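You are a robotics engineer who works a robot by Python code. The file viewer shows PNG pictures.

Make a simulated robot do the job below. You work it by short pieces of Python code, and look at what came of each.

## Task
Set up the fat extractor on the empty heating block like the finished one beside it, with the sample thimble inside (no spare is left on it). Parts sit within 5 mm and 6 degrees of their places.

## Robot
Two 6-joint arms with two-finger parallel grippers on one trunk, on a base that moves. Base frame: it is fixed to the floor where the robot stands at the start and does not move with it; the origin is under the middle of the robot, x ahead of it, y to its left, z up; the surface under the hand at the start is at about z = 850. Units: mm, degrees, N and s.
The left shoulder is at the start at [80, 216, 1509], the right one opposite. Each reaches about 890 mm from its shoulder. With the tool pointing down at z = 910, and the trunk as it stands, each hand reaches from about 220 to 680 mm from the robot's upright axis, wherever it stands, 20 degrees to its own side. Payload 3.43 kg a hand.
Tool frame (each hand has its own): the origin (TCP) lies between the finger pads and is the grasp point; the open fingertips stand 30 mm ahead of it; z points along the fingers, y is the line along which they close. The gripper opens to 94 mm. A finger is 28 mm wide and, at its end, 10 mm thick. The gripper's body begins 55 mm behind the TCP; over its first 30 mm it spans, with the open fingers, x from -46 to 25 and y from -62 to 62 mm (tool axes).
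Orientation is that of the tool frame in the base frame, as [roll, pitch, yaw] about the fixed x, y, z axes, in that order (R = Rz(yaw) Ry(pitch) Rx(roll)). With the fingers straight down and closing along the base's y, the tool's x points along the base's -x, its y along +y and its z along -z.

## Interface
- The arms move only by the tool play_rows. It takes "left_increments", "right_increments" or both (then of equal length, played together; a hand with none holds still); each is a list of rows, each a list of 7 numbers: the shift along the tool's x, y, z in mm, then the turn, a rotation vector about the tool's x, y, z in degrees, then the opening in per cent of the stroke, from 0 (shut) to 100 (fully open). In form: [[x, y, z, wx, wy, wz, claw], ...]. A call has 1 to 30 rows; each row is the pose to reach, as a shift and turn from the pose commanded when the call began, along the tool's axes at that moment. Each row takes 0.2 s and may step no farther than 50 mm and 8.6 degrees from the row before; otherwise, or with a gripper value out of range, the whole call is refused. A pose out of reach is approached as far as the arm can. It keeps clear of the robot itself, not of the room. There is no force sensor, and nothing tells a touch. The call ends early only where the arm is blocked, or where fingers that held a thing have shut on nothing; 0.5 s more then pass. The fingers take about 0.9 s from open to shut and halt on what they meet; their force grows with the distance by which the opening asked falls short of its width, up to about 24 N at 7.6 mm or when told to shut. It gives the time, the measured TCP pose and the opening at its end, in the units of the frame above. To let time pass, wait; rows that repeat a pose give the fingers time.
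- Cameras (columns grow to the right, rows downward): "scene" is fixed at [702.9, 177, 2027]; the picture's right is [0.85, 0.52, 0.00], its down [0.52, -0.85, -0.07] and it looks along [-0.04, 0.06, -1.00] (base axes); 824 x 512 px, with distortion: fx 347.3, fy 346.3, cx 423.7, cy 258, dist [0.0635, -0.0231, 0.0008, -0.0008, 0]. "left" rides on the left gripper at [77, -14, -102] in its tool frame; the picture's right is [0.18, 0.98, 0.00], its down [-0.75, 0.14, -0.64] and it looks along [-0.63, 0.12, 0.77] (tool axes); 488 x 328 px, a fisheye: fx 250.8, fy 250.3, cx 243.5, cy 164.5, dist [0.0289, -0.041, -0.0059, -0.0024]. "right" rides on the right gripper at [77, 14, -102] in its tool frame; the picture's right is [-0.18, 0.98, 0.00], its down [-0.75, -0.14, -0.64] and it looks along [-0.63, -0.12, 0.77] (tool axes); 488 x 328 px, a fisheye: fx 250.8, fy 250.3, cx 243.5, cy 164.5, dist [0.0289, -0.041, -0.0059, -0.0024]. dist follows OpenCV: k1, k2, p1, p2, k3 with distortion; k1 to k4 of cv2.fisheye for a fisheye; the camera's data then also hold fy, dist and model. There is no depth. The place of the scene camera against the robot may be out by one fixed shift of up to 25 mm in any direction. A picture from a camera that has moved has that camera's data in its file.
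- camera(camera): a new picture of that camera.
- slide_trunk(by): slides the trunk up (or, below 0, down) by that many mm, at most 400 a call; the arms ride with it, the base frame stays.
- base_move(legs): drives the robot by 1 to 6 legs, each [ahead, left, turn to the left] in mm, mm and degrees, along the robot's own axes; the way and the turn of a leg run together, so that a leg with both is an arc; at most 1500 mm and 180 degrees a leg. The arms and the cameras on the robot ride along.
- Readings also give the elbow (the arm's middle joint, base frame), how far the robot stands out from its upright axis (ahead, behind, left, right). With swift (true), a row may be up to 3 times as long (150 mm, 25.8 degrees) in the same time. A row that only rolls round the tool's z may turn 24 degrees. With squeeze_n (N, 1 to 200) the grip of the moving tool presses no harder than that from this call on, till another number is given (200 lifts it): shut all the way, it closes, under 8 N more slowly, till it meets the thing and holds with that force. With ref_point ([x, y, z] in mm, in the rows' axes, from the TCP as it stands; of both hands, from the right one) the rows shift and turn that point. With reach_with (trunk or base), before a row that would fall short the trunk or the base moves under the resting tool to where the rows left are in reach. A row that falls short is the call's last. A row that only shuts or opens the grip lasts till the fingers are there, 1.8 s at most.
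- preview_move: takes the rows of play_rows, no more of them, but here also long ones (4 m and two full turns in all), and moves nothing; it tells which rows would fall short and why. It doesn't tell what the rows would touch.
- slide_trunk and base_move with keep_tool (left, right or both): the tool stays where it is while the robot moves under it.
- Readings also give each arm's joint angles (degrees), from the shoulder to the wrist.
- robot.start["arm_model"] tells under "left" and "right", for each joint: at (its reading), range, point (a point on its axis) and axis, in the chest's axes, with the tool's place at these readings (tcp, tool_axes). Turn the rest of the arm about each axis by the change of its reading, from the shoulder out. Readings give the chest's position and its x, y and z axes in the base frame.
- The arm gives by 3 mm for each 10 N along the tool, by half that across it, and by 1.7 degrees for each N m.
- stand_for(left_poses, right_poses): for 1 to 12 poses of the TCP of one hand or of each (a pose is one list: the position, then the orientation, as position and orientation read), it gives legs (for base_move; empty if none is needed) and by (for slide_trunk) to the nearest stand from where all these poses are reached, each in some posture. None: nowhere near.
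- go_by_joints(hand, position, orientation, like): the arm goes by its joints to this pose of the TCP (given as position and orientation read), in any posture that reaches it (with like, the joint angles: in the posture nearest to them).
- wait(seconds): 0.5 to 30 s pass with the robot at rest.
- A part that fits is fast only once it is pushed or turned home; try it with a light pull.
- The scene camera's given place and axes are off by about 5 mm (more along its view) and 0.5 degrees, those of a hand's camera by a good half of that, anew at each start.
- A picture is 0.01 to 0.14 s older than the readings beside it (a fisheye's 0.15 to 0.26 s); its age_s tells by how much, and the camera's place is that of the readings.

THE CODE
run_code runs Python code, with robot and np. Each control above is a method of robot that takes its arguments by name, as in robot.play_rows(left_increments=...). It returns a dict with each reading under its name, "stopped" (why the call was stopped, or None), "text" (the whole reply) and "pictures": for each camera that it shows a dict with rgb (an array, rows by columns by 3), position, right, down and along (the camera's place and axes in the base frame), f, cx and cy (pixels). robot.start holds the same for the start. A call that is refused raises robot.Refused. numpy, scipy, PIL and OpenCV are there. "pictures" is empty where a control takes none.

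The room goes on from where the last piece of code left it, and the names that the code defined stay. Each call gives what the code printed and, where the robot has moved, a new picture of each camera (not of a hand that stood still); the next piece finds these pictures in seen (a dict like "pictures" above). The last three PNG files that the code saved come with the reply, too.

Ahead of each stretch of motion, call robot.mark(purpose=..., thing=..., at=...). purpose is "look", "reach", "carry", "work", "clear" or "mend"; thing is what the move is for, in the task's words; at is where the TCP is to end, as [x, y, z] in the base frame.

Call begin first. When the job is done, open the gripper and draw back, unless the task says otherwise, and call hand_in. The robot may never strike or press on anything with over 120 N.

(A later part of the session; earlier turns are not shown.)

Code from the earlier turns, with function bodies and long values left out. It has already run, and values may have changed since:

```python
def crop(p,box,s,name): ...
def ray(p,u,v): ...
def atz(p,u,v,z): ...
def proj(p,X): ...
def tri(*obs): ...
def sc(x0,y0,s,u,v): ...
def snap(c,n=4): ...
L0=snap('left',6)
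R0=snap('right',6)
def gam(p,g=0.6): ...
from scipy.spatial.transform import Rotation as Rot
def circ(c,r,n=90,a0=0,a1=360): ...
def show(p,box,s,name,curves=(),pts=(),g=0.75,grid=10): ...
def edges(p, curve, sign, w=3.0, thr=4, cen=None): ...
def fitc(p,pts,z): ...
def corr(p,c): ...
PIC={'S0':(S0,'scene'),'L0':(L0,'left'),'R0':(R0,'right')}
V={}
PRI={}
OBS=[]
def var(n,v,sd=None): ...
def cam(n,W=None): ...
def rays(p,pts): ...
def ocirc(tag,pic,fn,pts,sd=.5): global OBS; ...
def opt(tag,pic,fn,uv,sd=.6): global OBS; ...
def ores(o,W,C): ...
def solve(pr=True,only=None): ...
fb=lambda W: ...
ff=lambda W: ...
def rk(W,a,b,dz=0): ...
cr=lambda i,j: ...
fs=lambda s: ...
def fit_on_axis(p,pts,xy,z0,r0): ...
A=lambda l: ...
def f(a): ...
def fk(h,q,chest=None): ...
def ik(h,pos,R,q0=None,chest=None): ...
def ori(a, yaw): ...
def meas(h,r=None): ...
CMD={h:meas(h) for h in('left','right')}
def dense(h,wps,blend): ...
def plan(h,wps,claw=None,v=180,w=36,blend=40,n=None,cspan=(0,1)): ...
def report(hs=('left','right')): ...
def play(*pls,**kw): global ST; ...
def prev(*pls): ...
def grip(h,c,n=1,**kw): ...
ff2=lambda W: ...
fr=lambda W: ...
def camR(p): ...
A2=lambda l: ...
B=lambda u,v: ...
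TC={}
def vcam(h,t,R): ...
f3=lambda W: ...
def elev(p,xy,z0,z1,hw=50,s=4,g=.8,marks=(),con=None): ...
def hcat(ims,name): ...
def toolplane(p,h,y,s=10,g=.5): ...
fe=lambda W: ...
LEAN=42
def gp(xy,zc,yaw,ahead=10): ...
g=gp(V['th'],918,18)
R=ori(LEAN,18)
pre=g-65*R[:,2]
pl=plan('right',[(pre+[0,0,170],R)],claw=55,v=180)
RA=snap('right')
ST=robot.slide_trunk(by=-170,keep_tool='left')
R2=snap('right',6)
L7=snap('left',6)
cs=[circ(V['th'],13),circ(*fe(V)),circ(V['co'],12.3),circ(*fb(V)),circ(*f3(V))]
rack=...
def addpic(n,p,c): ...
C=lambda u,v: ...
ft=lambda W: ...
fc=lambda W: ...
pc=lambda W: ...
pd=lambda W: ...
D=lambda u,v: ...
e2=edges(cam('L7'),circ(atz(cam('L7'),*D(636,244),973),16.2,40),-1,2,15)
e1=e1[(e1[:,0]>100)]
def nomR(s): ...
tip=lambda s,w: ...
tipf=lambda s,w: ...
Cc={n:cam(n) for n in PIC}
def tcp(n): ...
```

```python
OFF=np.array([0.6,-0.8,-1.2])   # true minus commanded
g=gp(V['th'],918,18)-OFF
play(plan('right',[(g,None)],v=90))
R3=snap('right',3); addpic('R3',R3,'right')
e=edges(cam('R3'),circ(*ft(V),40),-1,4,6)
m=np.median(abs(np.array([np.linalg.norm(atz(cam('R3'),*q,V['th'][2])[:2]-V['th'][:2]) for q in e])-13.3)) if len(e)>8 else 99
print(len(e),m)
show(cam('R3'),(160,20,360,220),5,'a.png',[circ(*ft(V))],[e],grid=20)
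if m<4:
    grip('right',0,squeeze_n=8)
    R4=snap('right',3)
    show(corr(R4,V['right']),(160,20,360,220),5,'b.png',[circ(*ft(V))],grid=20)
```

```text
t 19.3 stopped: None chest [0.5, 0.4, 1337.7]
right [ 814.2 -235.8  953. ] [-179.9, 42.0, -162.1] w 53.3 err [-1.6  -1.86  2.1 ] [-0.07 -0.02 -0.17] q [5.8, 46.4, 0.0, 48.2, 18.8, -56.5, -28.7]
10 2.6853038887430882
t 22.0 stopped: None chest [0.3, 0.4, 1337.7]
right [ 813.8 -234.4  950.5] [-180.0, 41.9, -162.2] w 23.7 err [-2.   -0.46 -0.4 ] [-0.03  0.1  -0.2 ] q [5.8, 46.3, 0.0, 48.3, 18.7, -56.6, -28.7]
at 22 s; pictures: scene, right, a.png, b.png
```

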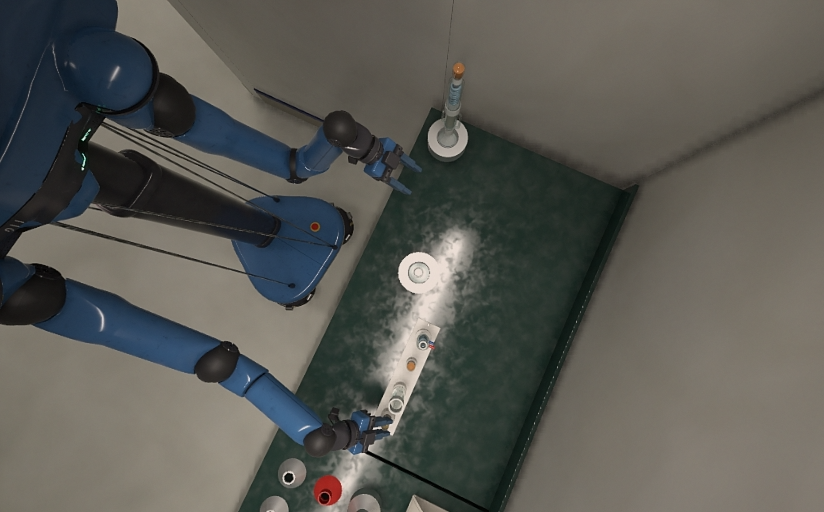

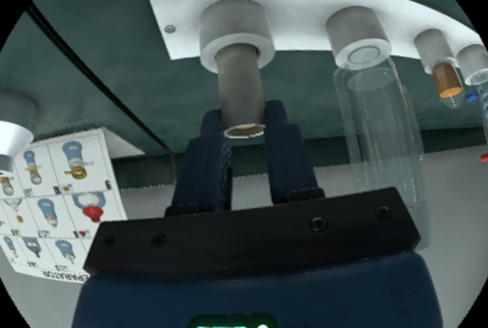

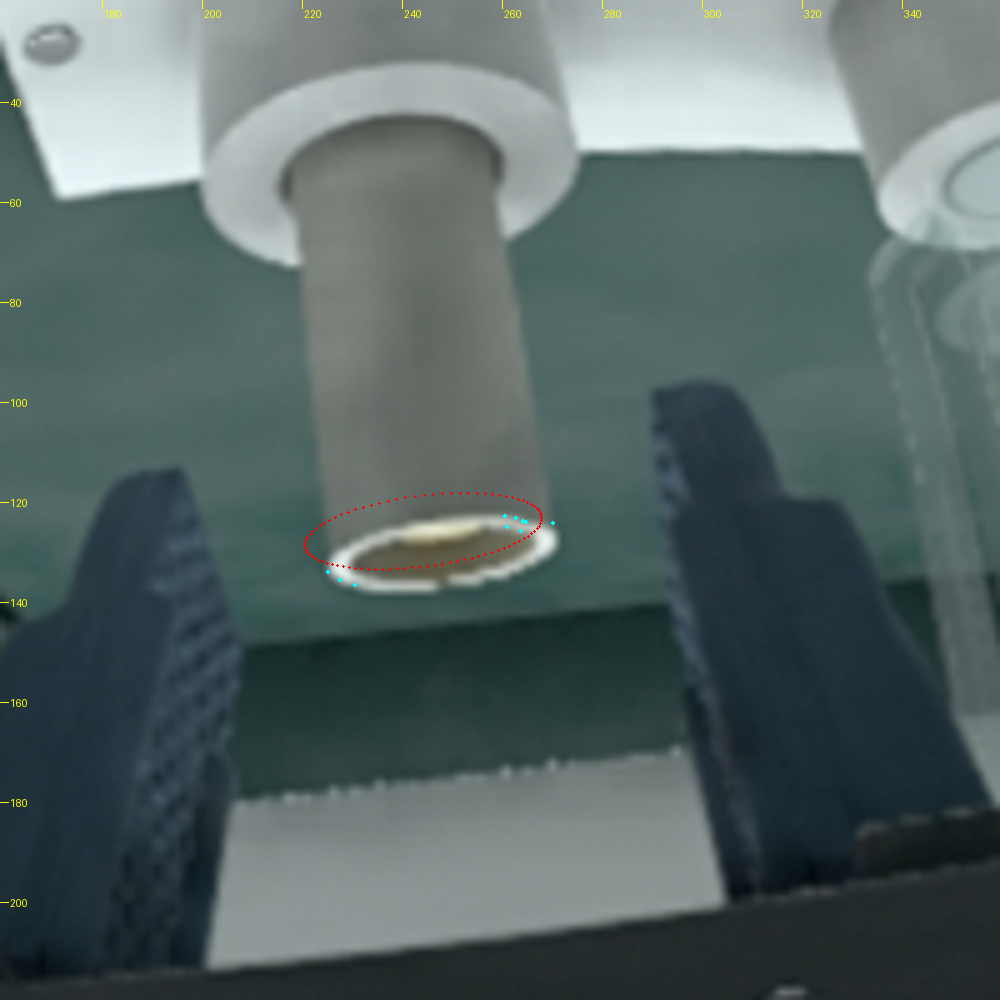

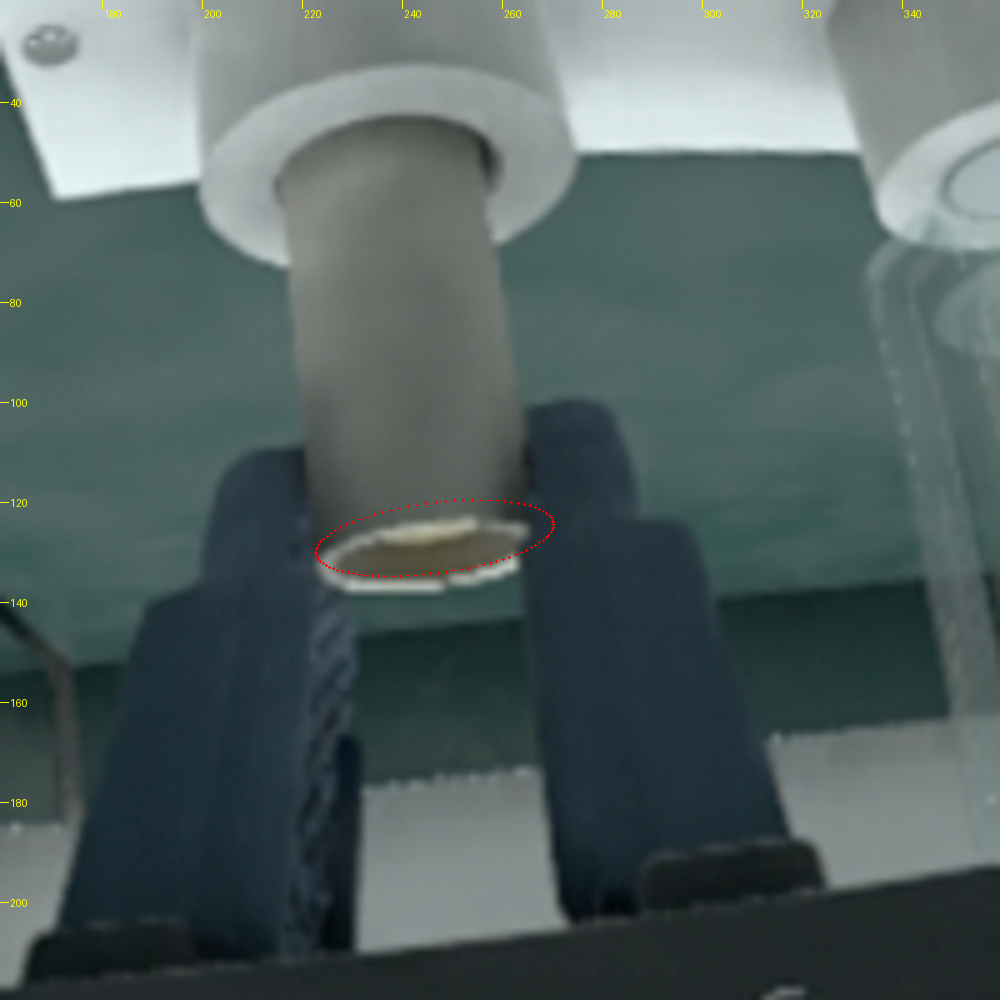

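```python
E=lambda u,v:sc(160,20,5,u,v)
ocirc('th','R3',ft,[E(*q) for q in[(327,568),(557,539),(440,519),(445,589),(380,534),(510,572),(370,591),(510,516)]])
opt('c+-','R3',cr(1,-1),E(58,199)); opt('s-','R3',fs(-1),E(52,44))
solve(False); t3=tcp('R3'); print(t3[0],CMD['right'][0],V['th'],V['ex'])
inh=t3[1].T@(V['th']-t3[0]); inh[1]=0; print('thimble top in tool',inh)
OFF=(t3[0]-CMD['right'][0]+tcp('R2')[0]-pre)/2; print('OFF',OFF)
RE=ori(LEAN,-10)
hov=V['ex'][:3]+[0,0,81+9]-RE@inh-OFF
p=CMD['right'][0]
pl=plan('right',[([p[0],p[1],hov[2]+14],None),(hov+[0,0,14],RE),(hov,None)],v=160,blend=[35,12])
prev(pl)
robot.mark(purpose='carry',thing='sample thimble',at=(hov-[0,0,72]).tolist())
play(pl)
def snapc(n,h='right',k=4):
    p=snap(h,k); t,R=CMD[h]
    # blend the read pose with the commanded one
    p['position']=.35*p['position']+.65*(t+OFF+R@TC[h][0]); addpic(n,p,h); return p
R5=snapc('R5'); S3=snap('scene'); addpic('S3',S3,'scene')
show(cam('R5'),(140,0,488,200),4.5,'a.png',[circ(*fe(V)),circ(*fc(V))],grid=20)
hcat([elev(cam('R5'),V['ex'],990,1130,s=7,hw=45)],'b.png')
```

```text
[ 814.3 -235.7  949.9] [ 815.8 -233.9  950.9] [ 824.7 -231.1  934.7] [ 814.  -140.8 1016.9   21.9]
thimble top in tool [ 1.8  0.  18.9]
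OFF [-0.2 -1.1 -0.7]
every row is in reach
t 25.0 stopped: None chest [0.5, 0.3, 1337.7]
right [ 803.  -138.7 1121.6] [179.7, 41.9, 169.7] w 23.7 err [ 0.   -1.04 -1.24] [ 0.24  0.06 -0.1 ] q [-9.8, 51.4, 0.0, 69.8, -13.1, -81.2, 17.1]
at 25 s; pictures: scene, right, a.png, b.png
```

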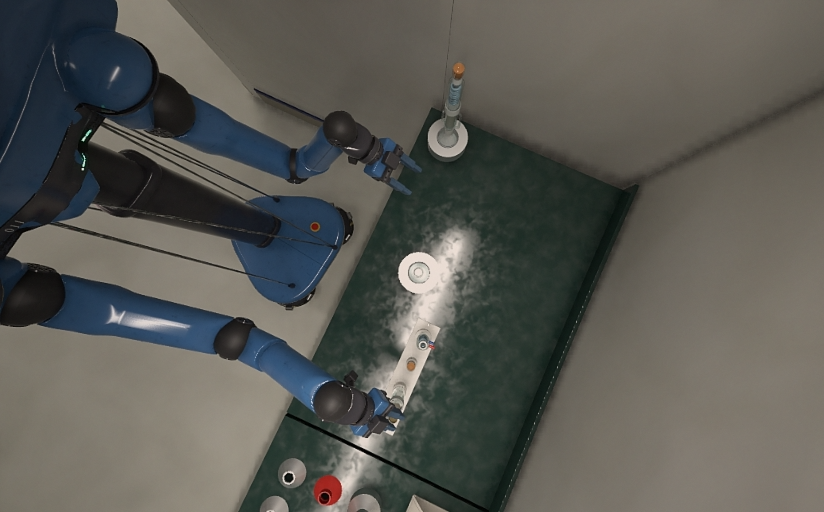

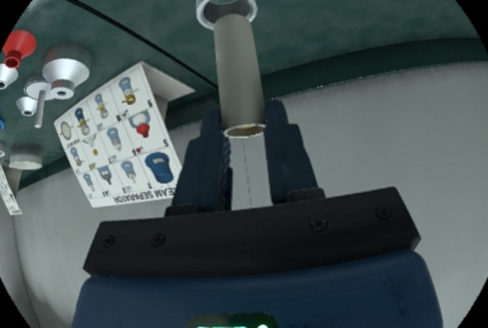

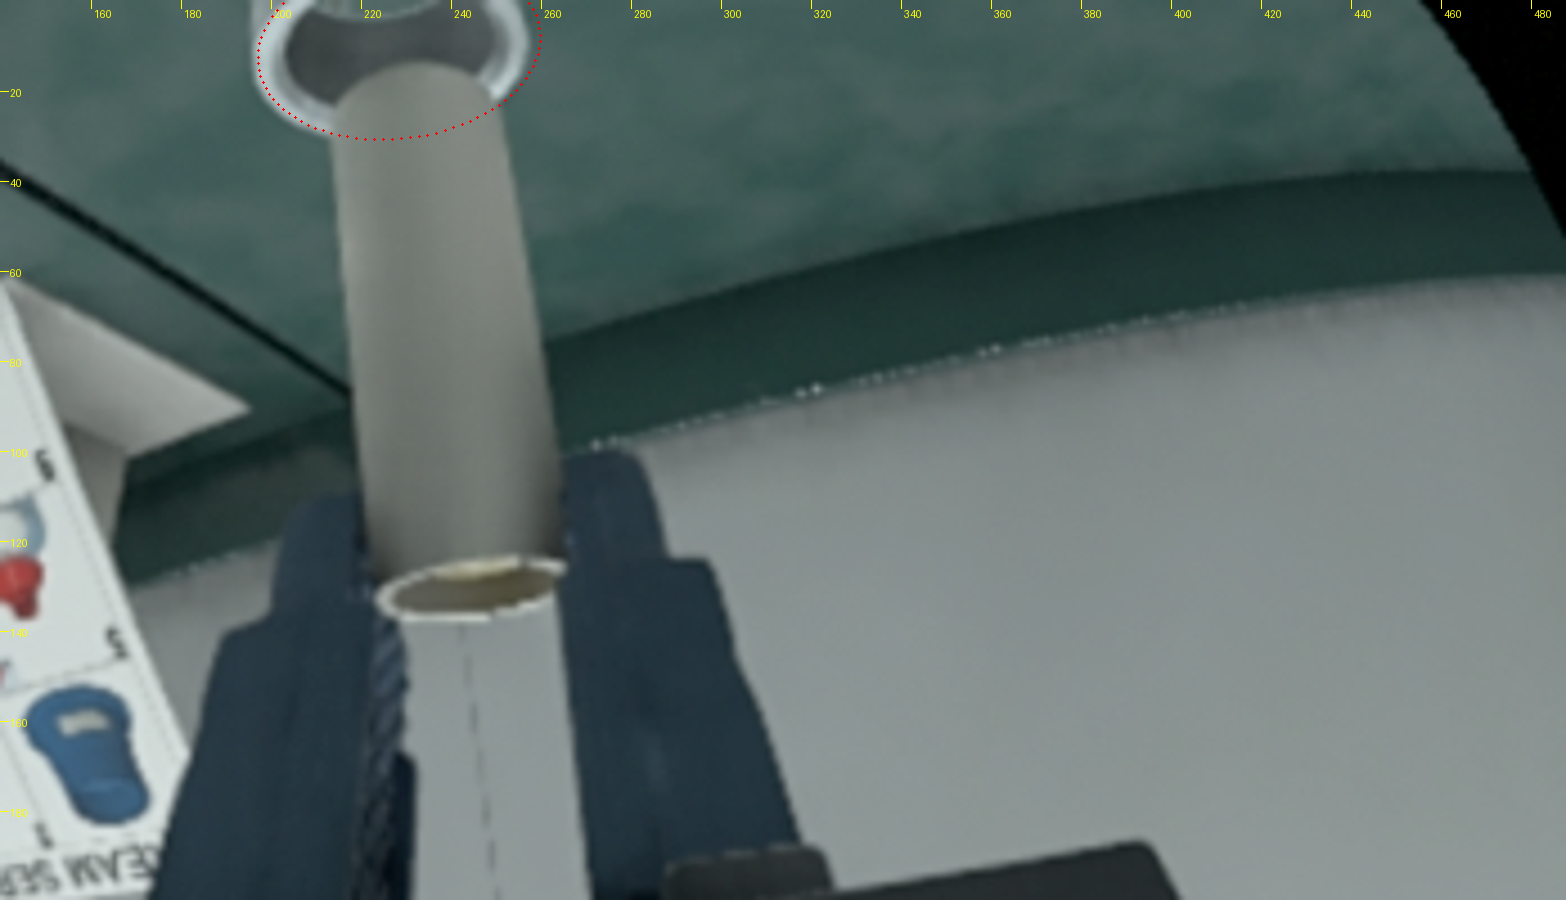

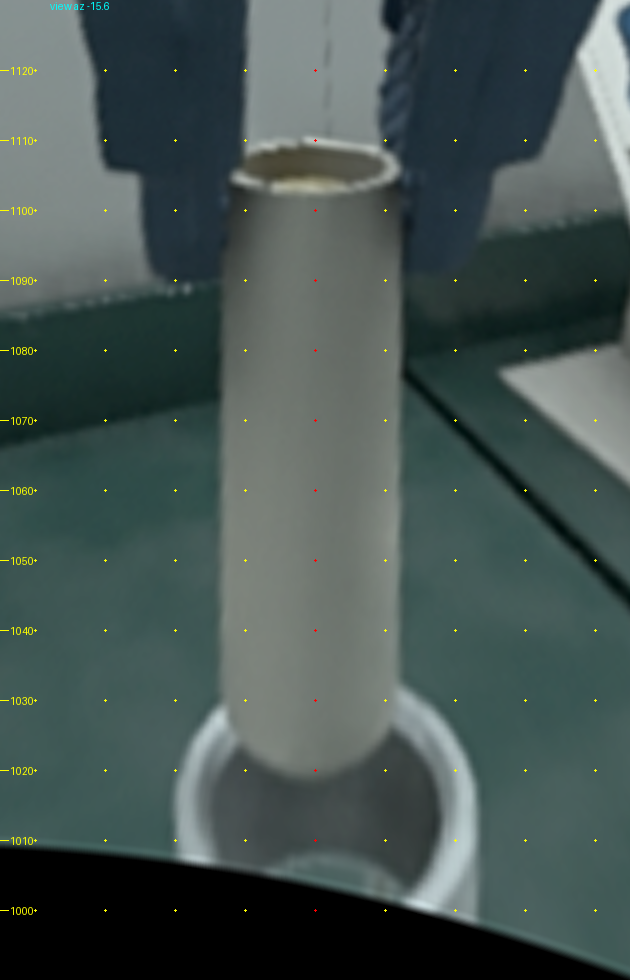

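```python
ocirc('ex','R5',fe,[C(*q) for q in[(253,60),(268,104),(320,135),(497,100),(531,45),(526,10),(262,20)]])
solve(False); t5=tcp('R5'); print(t5[0]-CMD['right'][0], V['ex'], V['ex'][:3]-(t5[0]+t5[1]@inh))
d=V['ex'][:3]-(t5[0]+t5[1]@inh); p=CMD['right'][0]+[d[0],d[1],0]
dz=(t5[0][2]-31.2)-(V['ex'][2]+3); print(dz)
assert np.linalg.norm(d[:2])<3.5 and 66<dz<75
play(plan('right',[(p-[0,0,8],None),(p-[0,0,dz],None)],v=70,blend=4))
R6=snapc('R6')
hcat([elev(cam('R6'),V['ex'],920,1060,s=7,hw=45)],'b.png')
```

```text
[ 0.7  0.1 -1. ] [ 813.7 -141.1 1016.9   21.9] [ -1.2  -1.7 -89.7]
70.71013709770932
t 27.1 stopped: None chest [0.5, 0.4, 1337.7]
right [ 802.8 -140.5 1050.8] [179.7, 41.9, 169.8] w 23.7 err [ 1.   -1.15 -1.33] [0.24 0.06 0.  ] q [-9.5, 46.3, 0.0, 66.4, -13.4, -72.9, 18.9]
at 27 s; pictures: scene, right, b.png
```

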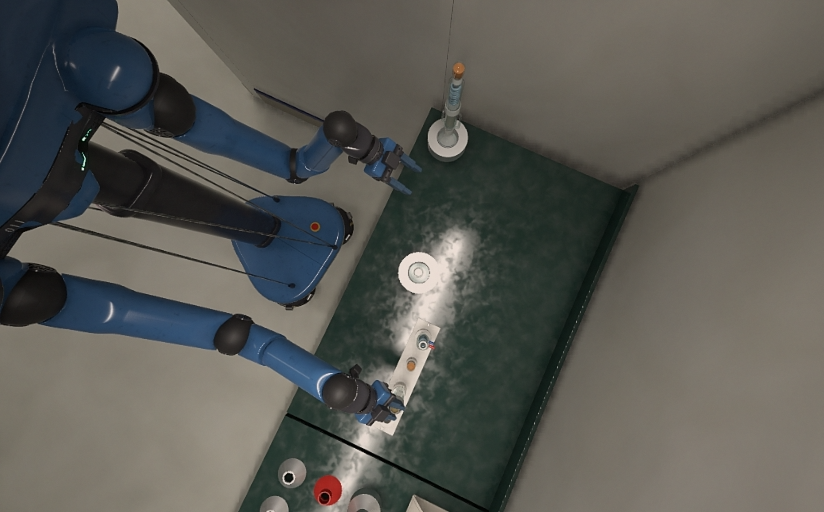

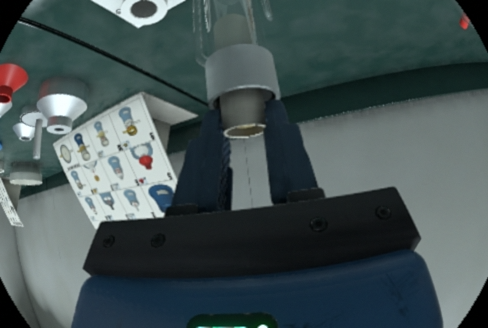

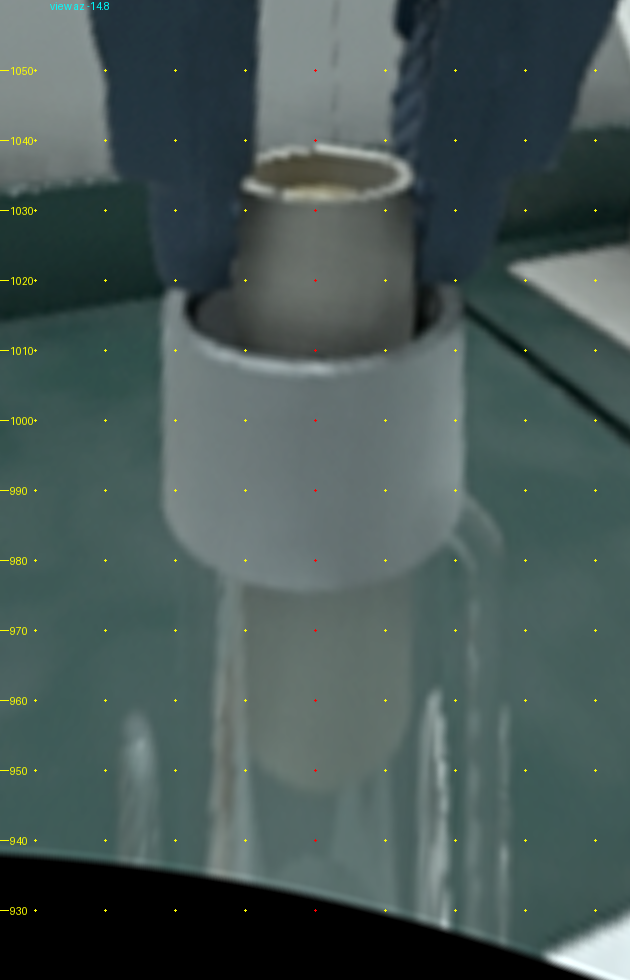

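```python
robot.mark(purpose='clear',thing='sample thimble',at=CMD['right'][0].tolist())
grip('right',68)
p=CMD['right'][0]; g=np.array([p[0]+1.2,p[1]+0.9,1020.5])
robot.mark(purpose='reach',thing='extractor body',at=g.tolist())
play(plan('right',[(g,None)],v=80))
R7=snapc('R7')
hcat([elev(cam('R7'),V['ex'],890,1040,s=7,hw=45)],'b.png')
show(cam('R7'),(60,0,488,200),4,'a.png',[circ(*fe(V)),circ(*fc(V)),circ(V['dr'],12.3)]+rack,grid=20)
```

```text
t 27.8 stopped: None chest [0.5, 0.4, 1337.7]
right [ 803.1 -141.1 1051.6] [179.7, 41.9, 169.8] w 64.0 err [ 1.3  -1.75 -0.53] [0.24 0.06 0.  ] q [-9.5, 46.4, 0.0, 66.3, -13.4, -72.9, 18.9]
t 29.1 stopped: None chest [0.5, 0.3, 1337.7]
right [ 803.1 -139.8 1018.9] [179.7, 41.9, 169.8] w 64.0 err [ 0.1  -1.35 -1.6 ] [0.24 0.06 0.  ] q [-9.7, 45.0, 0.0, 63.2, -13.9, -68.5, 20.2]
at 29 s; pictures: scene, right, b.png, a.png
```

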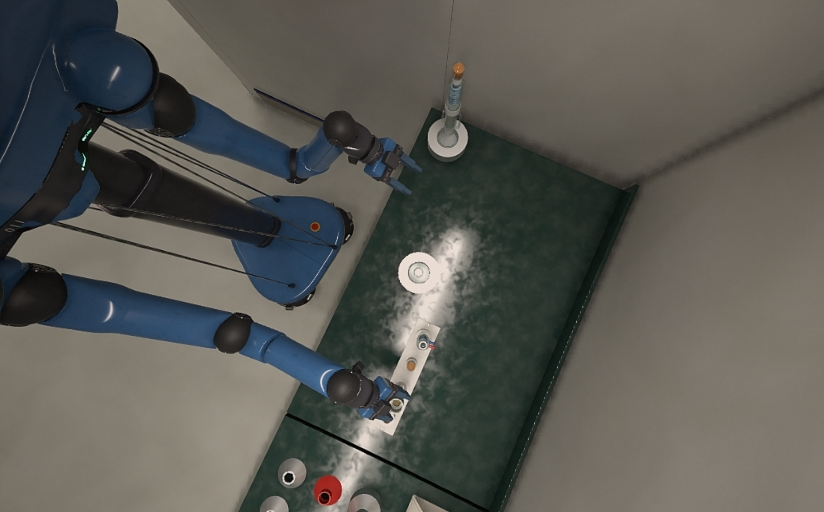

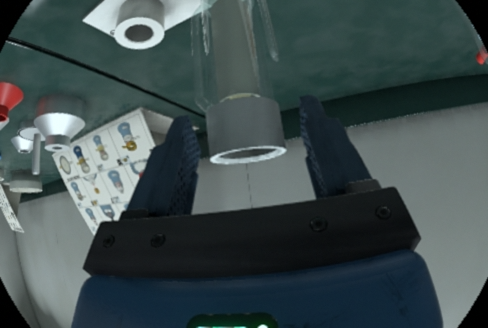

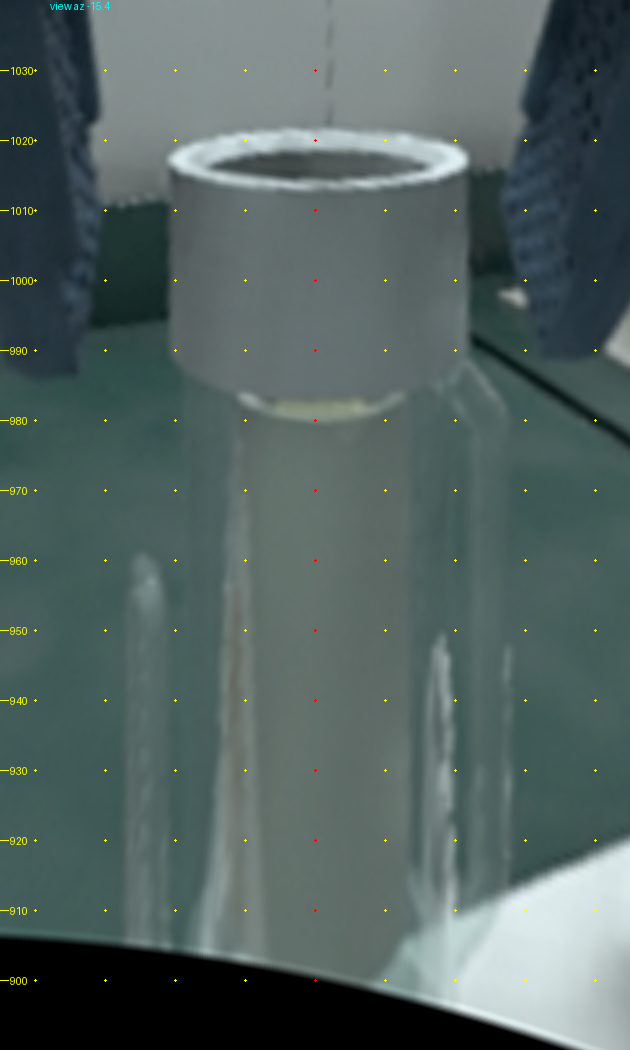

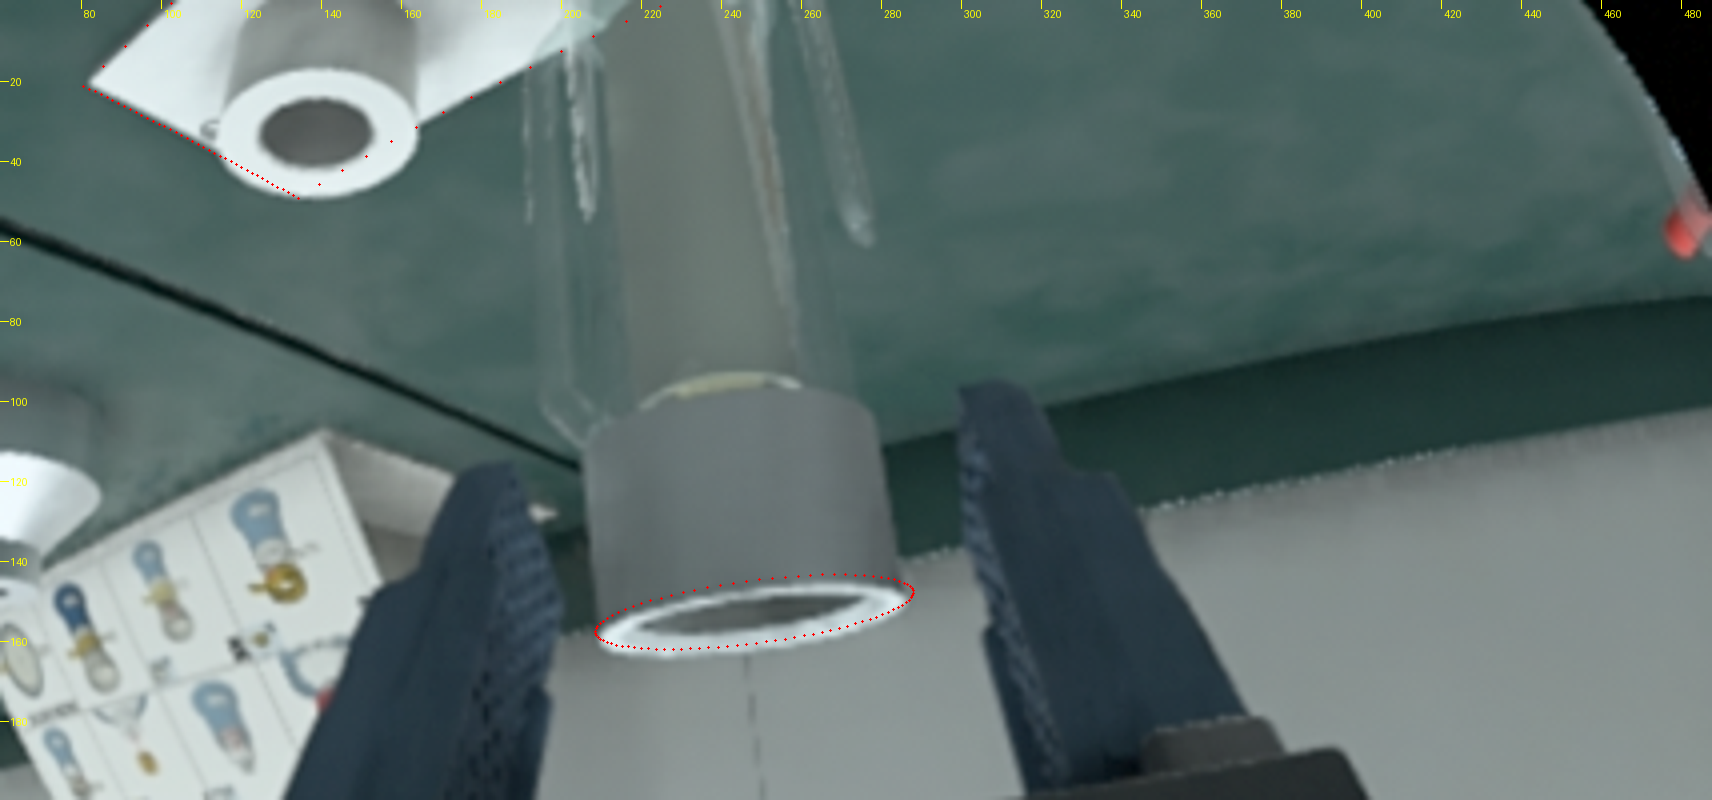

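```python
F=lambda u,v:sc(60,0,4,u,v)
ocirc('ex','R7',fe,[F(*q) for q in[(598,640),(907,598),(750,588),(755,651),(670,603),(840,631),(670,657),(840,582)]])
opt('c--','R7',cr(-1,-1),F(88,83))
solve(False); t7=tcp('R7'); print(t7[0]-CMD['right'][0],V['ex'],V['f3'])
inh=t7[1].T@(V['ex'][:3]-t7[0]); print('rim in tool',inh)
grip('right',0,squeeze_n=22)
R8=snapc('R8')
assert 38<ST['right_grip_width']<46
c7=cam('R7'); c8=dict(c7); c8['rgb']=R8['rgb']
hcat([elev(c7,V['ex'],890,1040,s=7,hw=45),elev(c8,V['ex'],890,1040,s=7,hw=45)],'b.png')
inh[1]=0; RP=ori(LEAN,80.5)
hov=np.array([*V['f3'][:2],1107+38])-RP@inh-OFF; print(hov)
p=CMD['right'][0]
pl=plan('right',[(p+[0,0,85],None),([705,-40,1160],ori(LEAN,25)),(hov+[0,0,18],RP),(hov,None)],v=170,w=34,blend=[40,90,15])
print(len(pl['rows'])); prev(pl)
for t,R in pl['poses']:
    a=t+R@inh; print(a, 'tip z',round(a[2]-160),'cond',round(np.linalg.norm(a[:2]-V['co'][:2])),'dry',round(np.linalg.norm(a[:2]-V['dr'][:2])))
```

```text
[-0.9 -0.1 -1.8] [ 813.8 -141.4 1017.2   21.8] [671.1 207.4 973.2]
rim in tool [-7.9 -0.7  9.1]
t 30.2 stopped: None chest [0.3, 0.4, 1337.7]
right [ 803.1 -139.9 1019.2] [179.6, 41.9, 169.7] w 40.4 err [ 0.1  -1.45 -1.3 ] [ 0.31  0.05 -0.03] q [-9.6, 45.0, 0.0, 63.2, -13.8, -68.5, 20.1]
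[ 669.4  196.7 1147.2]
18
every row is in reach
[ 814.8 -140.5 1027.4] tip z 867 cond 180 dry 89
[ 814.8 -140.5 1052.5] tip z 893 cond 180 dry 89
[ 812.5 -138.  1085.7] tip z 926 cond 177 dry 86
[ 798.4 -122.6 1111.6] tip z 952 cond 160 dry 70
[ 779.6 -102.4 1123.7] tip z 964 cond 141 dry 55
[ 760.8  -82.1 1134.1] tip z 974 cond 124 dry 51
[ 744.2  -60.2 1142.8] tip z 983 cond 109 dry 59
[ 730.3  -36.5 1149.7] tip z 990 cond 96 dry 75
[ 718.9  -11.  1154.7] tip z 995 cond 88 dry 94
[ 709.7   16.  1158.1] tip z 998 cond 85 dry 116
[ 702.5   44.3 1160.1] tip z 1000 cond 90 dry 140
[ 697.    73.7 1160.8] tip z 1001 cond 102 dry 165
[ 691.6  103.2 1161.5] tip z 1001 cond 120 dry 192
[ 686.1  132.4 1162.1] tip z 1002 cond 142 dry 219
[ 680.5  161.6 1162.7] tip z 1003 cond 167 dry 247
[ 674.9  190.6 1163.4] tip z 1003 cond 193 dry 275
[ 671.3  208.5 1154.1] tip z 994 cond 209 dry 293
[ 671.3  208.5 1145.7] tip z 986 cond 209 dry 293
at 30 s; pictures: scene, right, b.png
```

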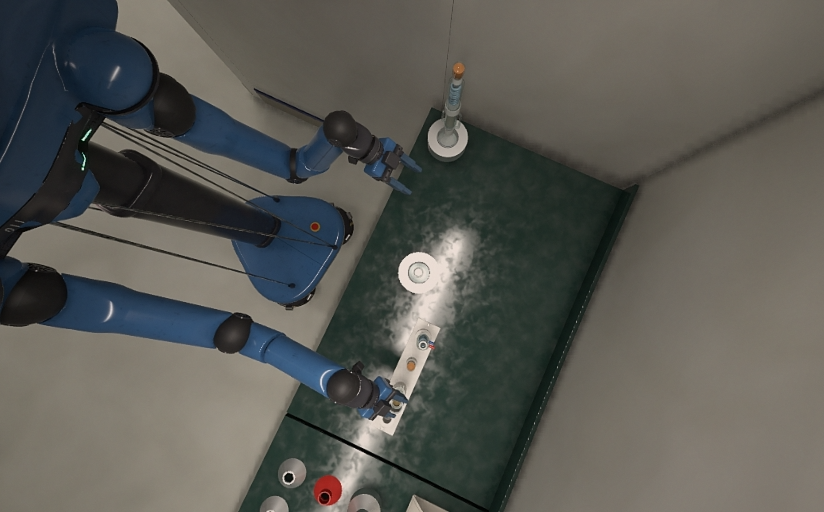

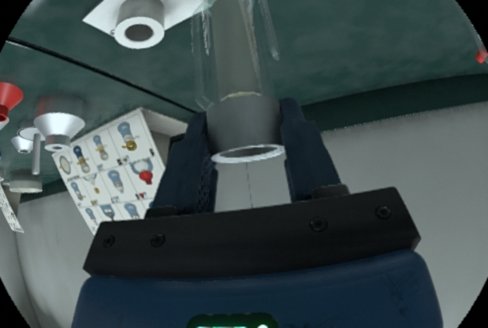

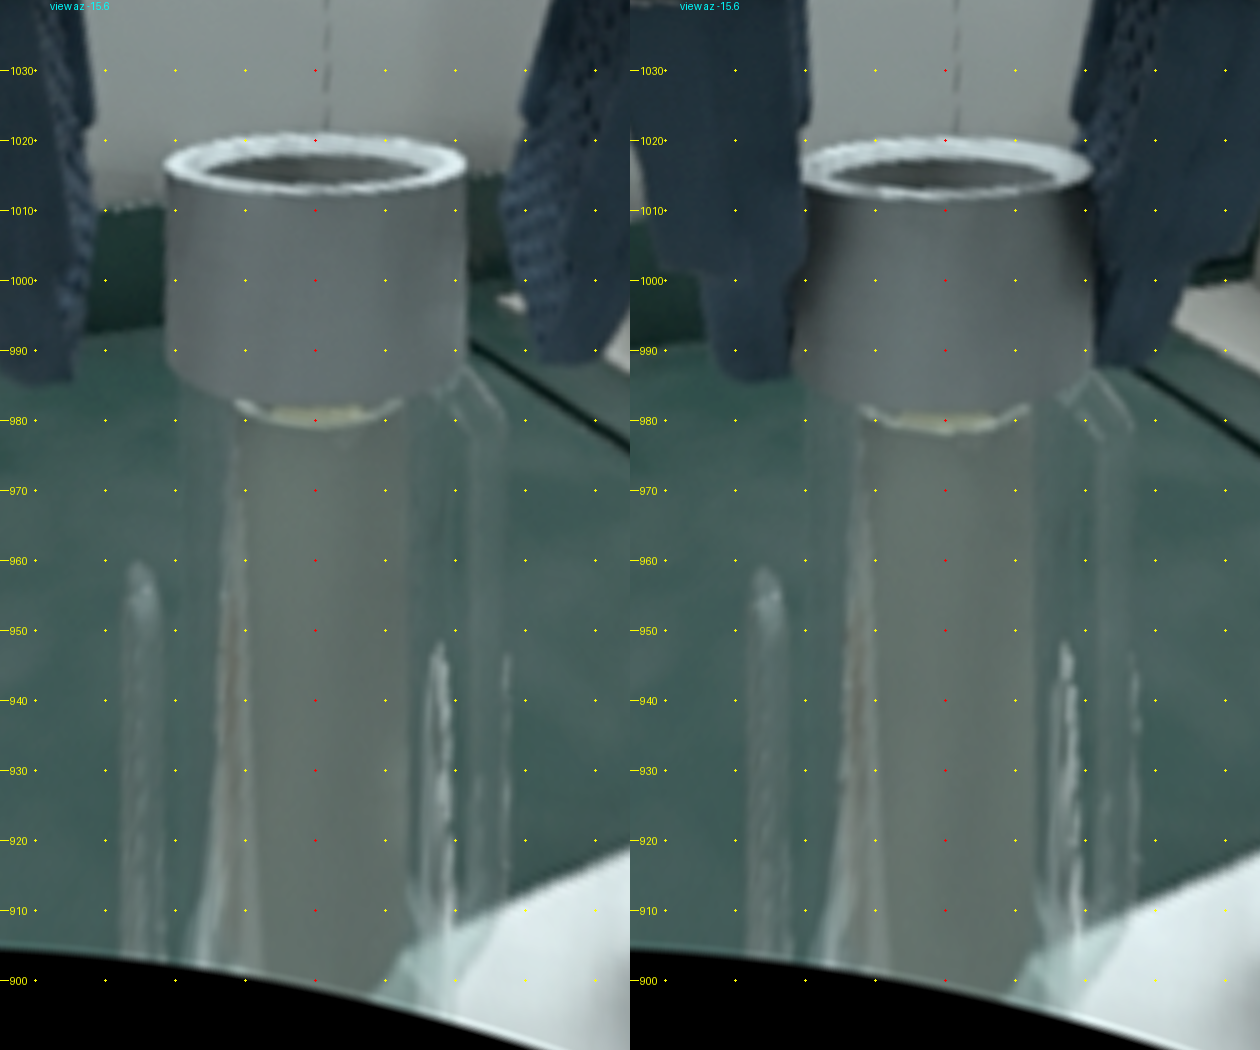

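```python
pl=plan('right',[(p+[0,0,85],None),([705,-40,1160],ori(LEAN,25)),(hov+[0,0,18],RP),(hov,None)],v=170,w=34,blend=[40,90,15],n=22)
robot.mark(purpose='carry',thing='extractor body with the sample thimble',at=(hov-[0,0,38]).tolist())
play(pl)
R9=snapc('R9'); L8=snap('left',6); S4=snap('scene',6); addpic('S4',S4,'scene')
def same(n,p): c=dict(cam(n)); c['rgb']=p['rgb']; return c
print(np.abs(L8['rgb'][:,400:].astype(float)-L7['rgb'][:,400:]).mean())
hcat([elev(same('L7',L8),V['f3'],940,1160,s=6,hw=45),elev(cam('R9'),V['f3'],940,1160,s=6,hw=45)],'a.png')
hcat([elev(same('L7',L8),V['f3'],950,1040,s=12,hw=40)],'b.png')
show(cam('S4'),(385,240,455,310),14,'c.png',[circ([*V['f3'][:2],1145],21.5)])
```

```text
t 35.1 stopped: None chest [0.6, 0.4, 1337.7]
right [ 669.   196.2 1146.4] [-179.9, 41.9, -99.3] w 40.4 err [-0.36 -0.46 -0.8 ] [-0.11 -0.06  0.13] q [-26.1, 59.5, 0.0, 57.8, 32.9, -89.7, -46.4]
2.6931702697708797
at 35 s; pictures: scene, right, a.png, b.png, c.png
```

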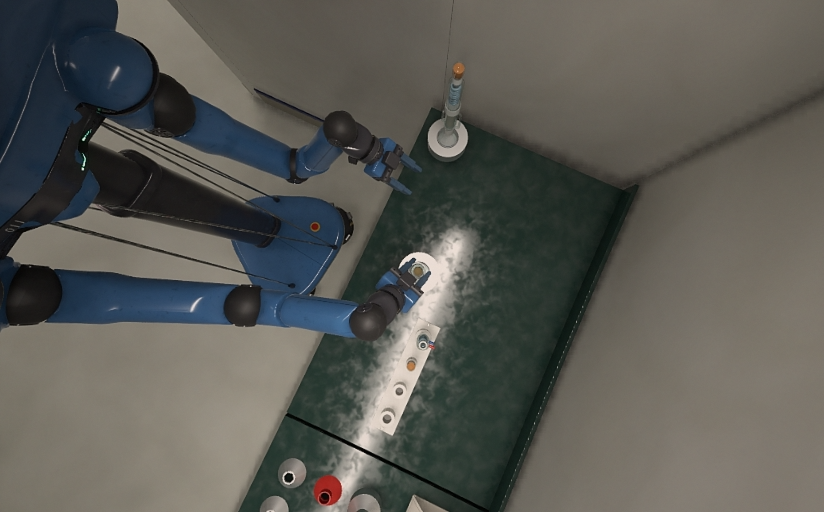

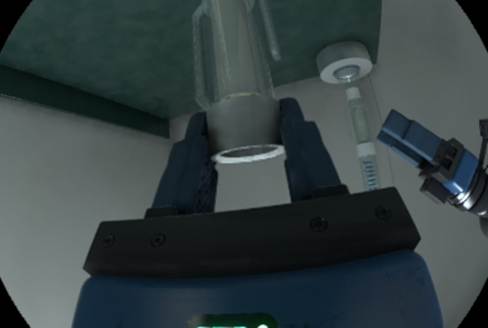

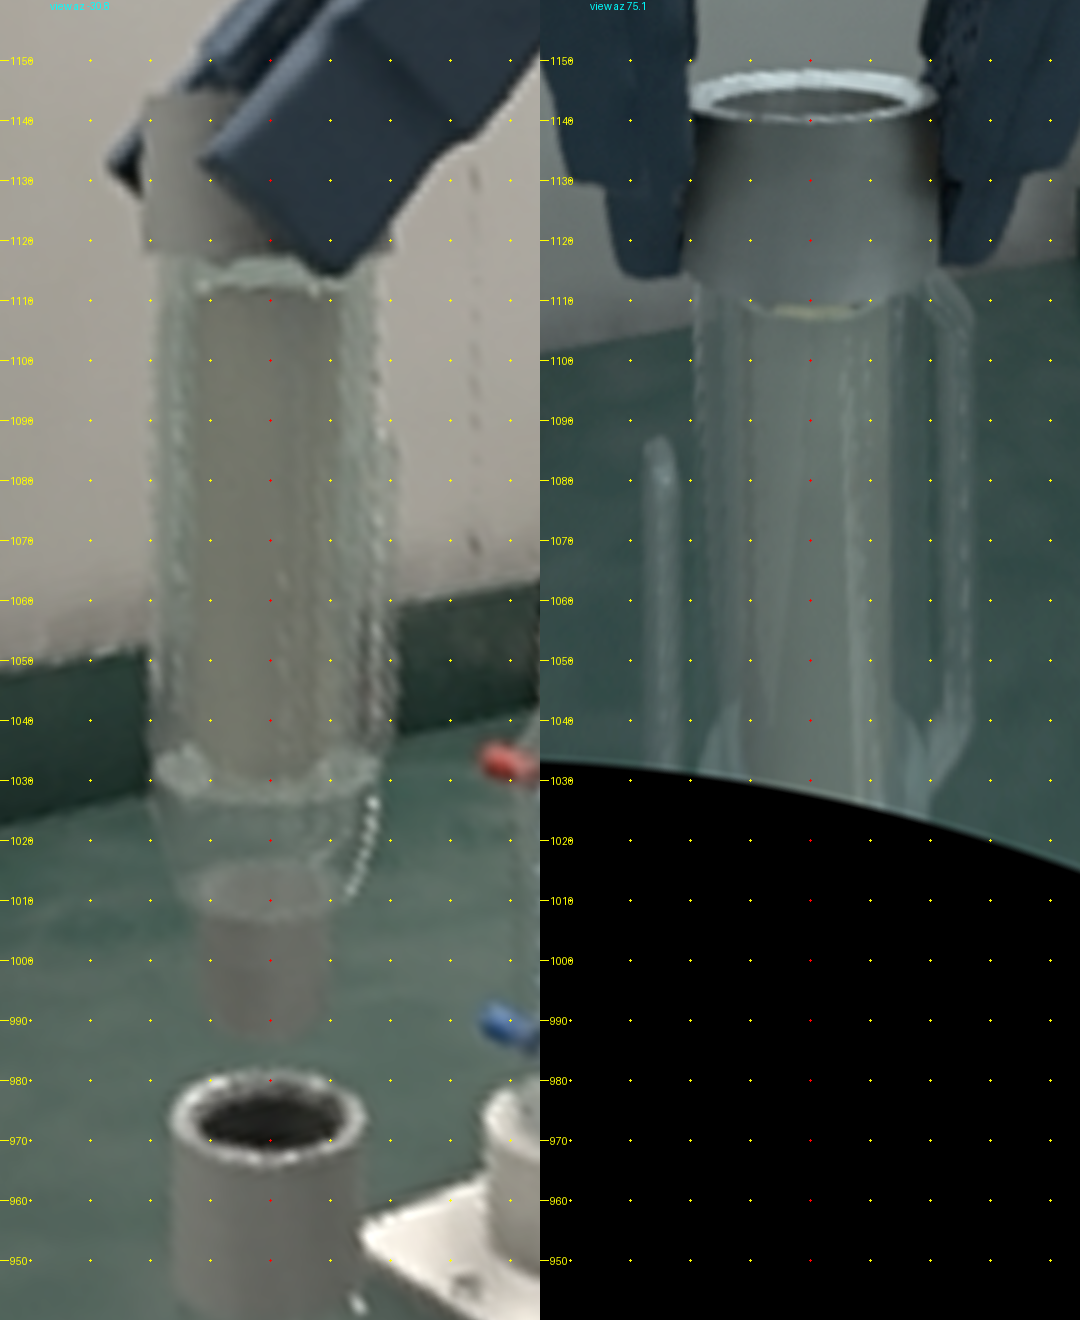

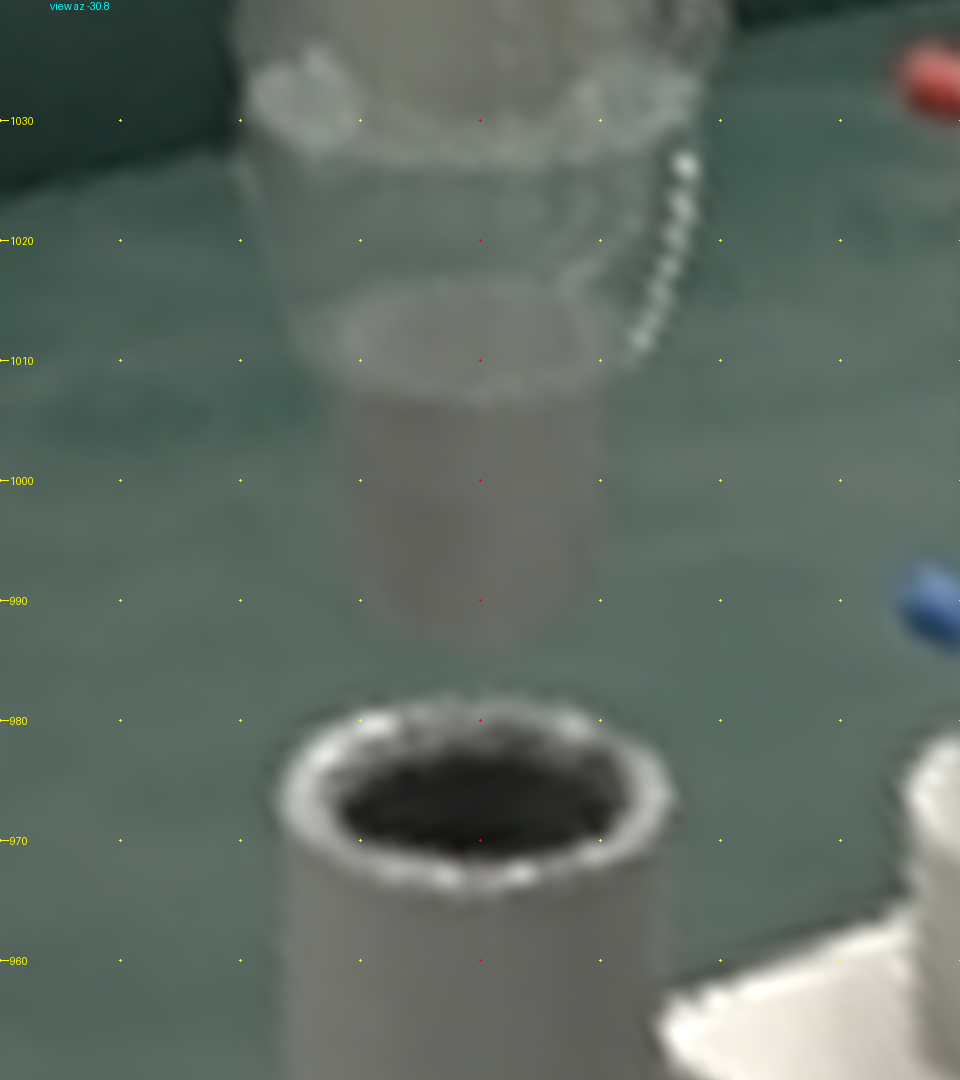

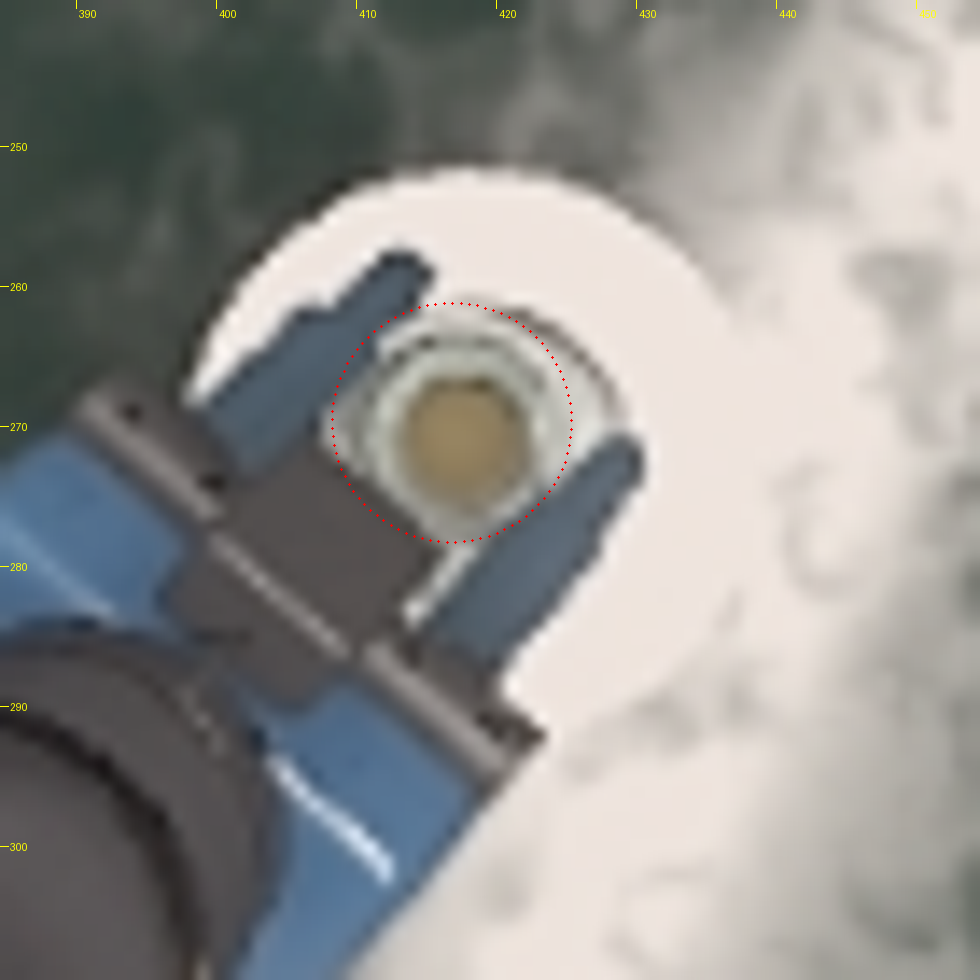

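```python
p=CMD['right'][0]+[-0.2,-0.3,-39]
play(plan('right',[(p,None)],v=35))
R10=snapc('R10'); L9=snap('left',6)
hcat([elev(same('L7',L9),V['f3'],940,1130,s=6,hw=45),elev(cam('R10'),V['f3'],940,1130,s=6,hw=45),elev(cam('L6'),V['ref'],940,1130,s=6,hw=45)],'a.png')
```

```text
t 37.2 stopped: None chest [0.2, 0.3, 1339.3]
right [ 668.6  197.  1109.6] [179.7, 42.2, -99.6] w 40.4 err [-0.56  0.64  1.4 ] [0.23 0.19 0.1 ] q [-26.0, 57.0, 0.0, 55.8, 33.4, -86.1, -48.8]
at 37 s; pictures: scene, right, a.png
```

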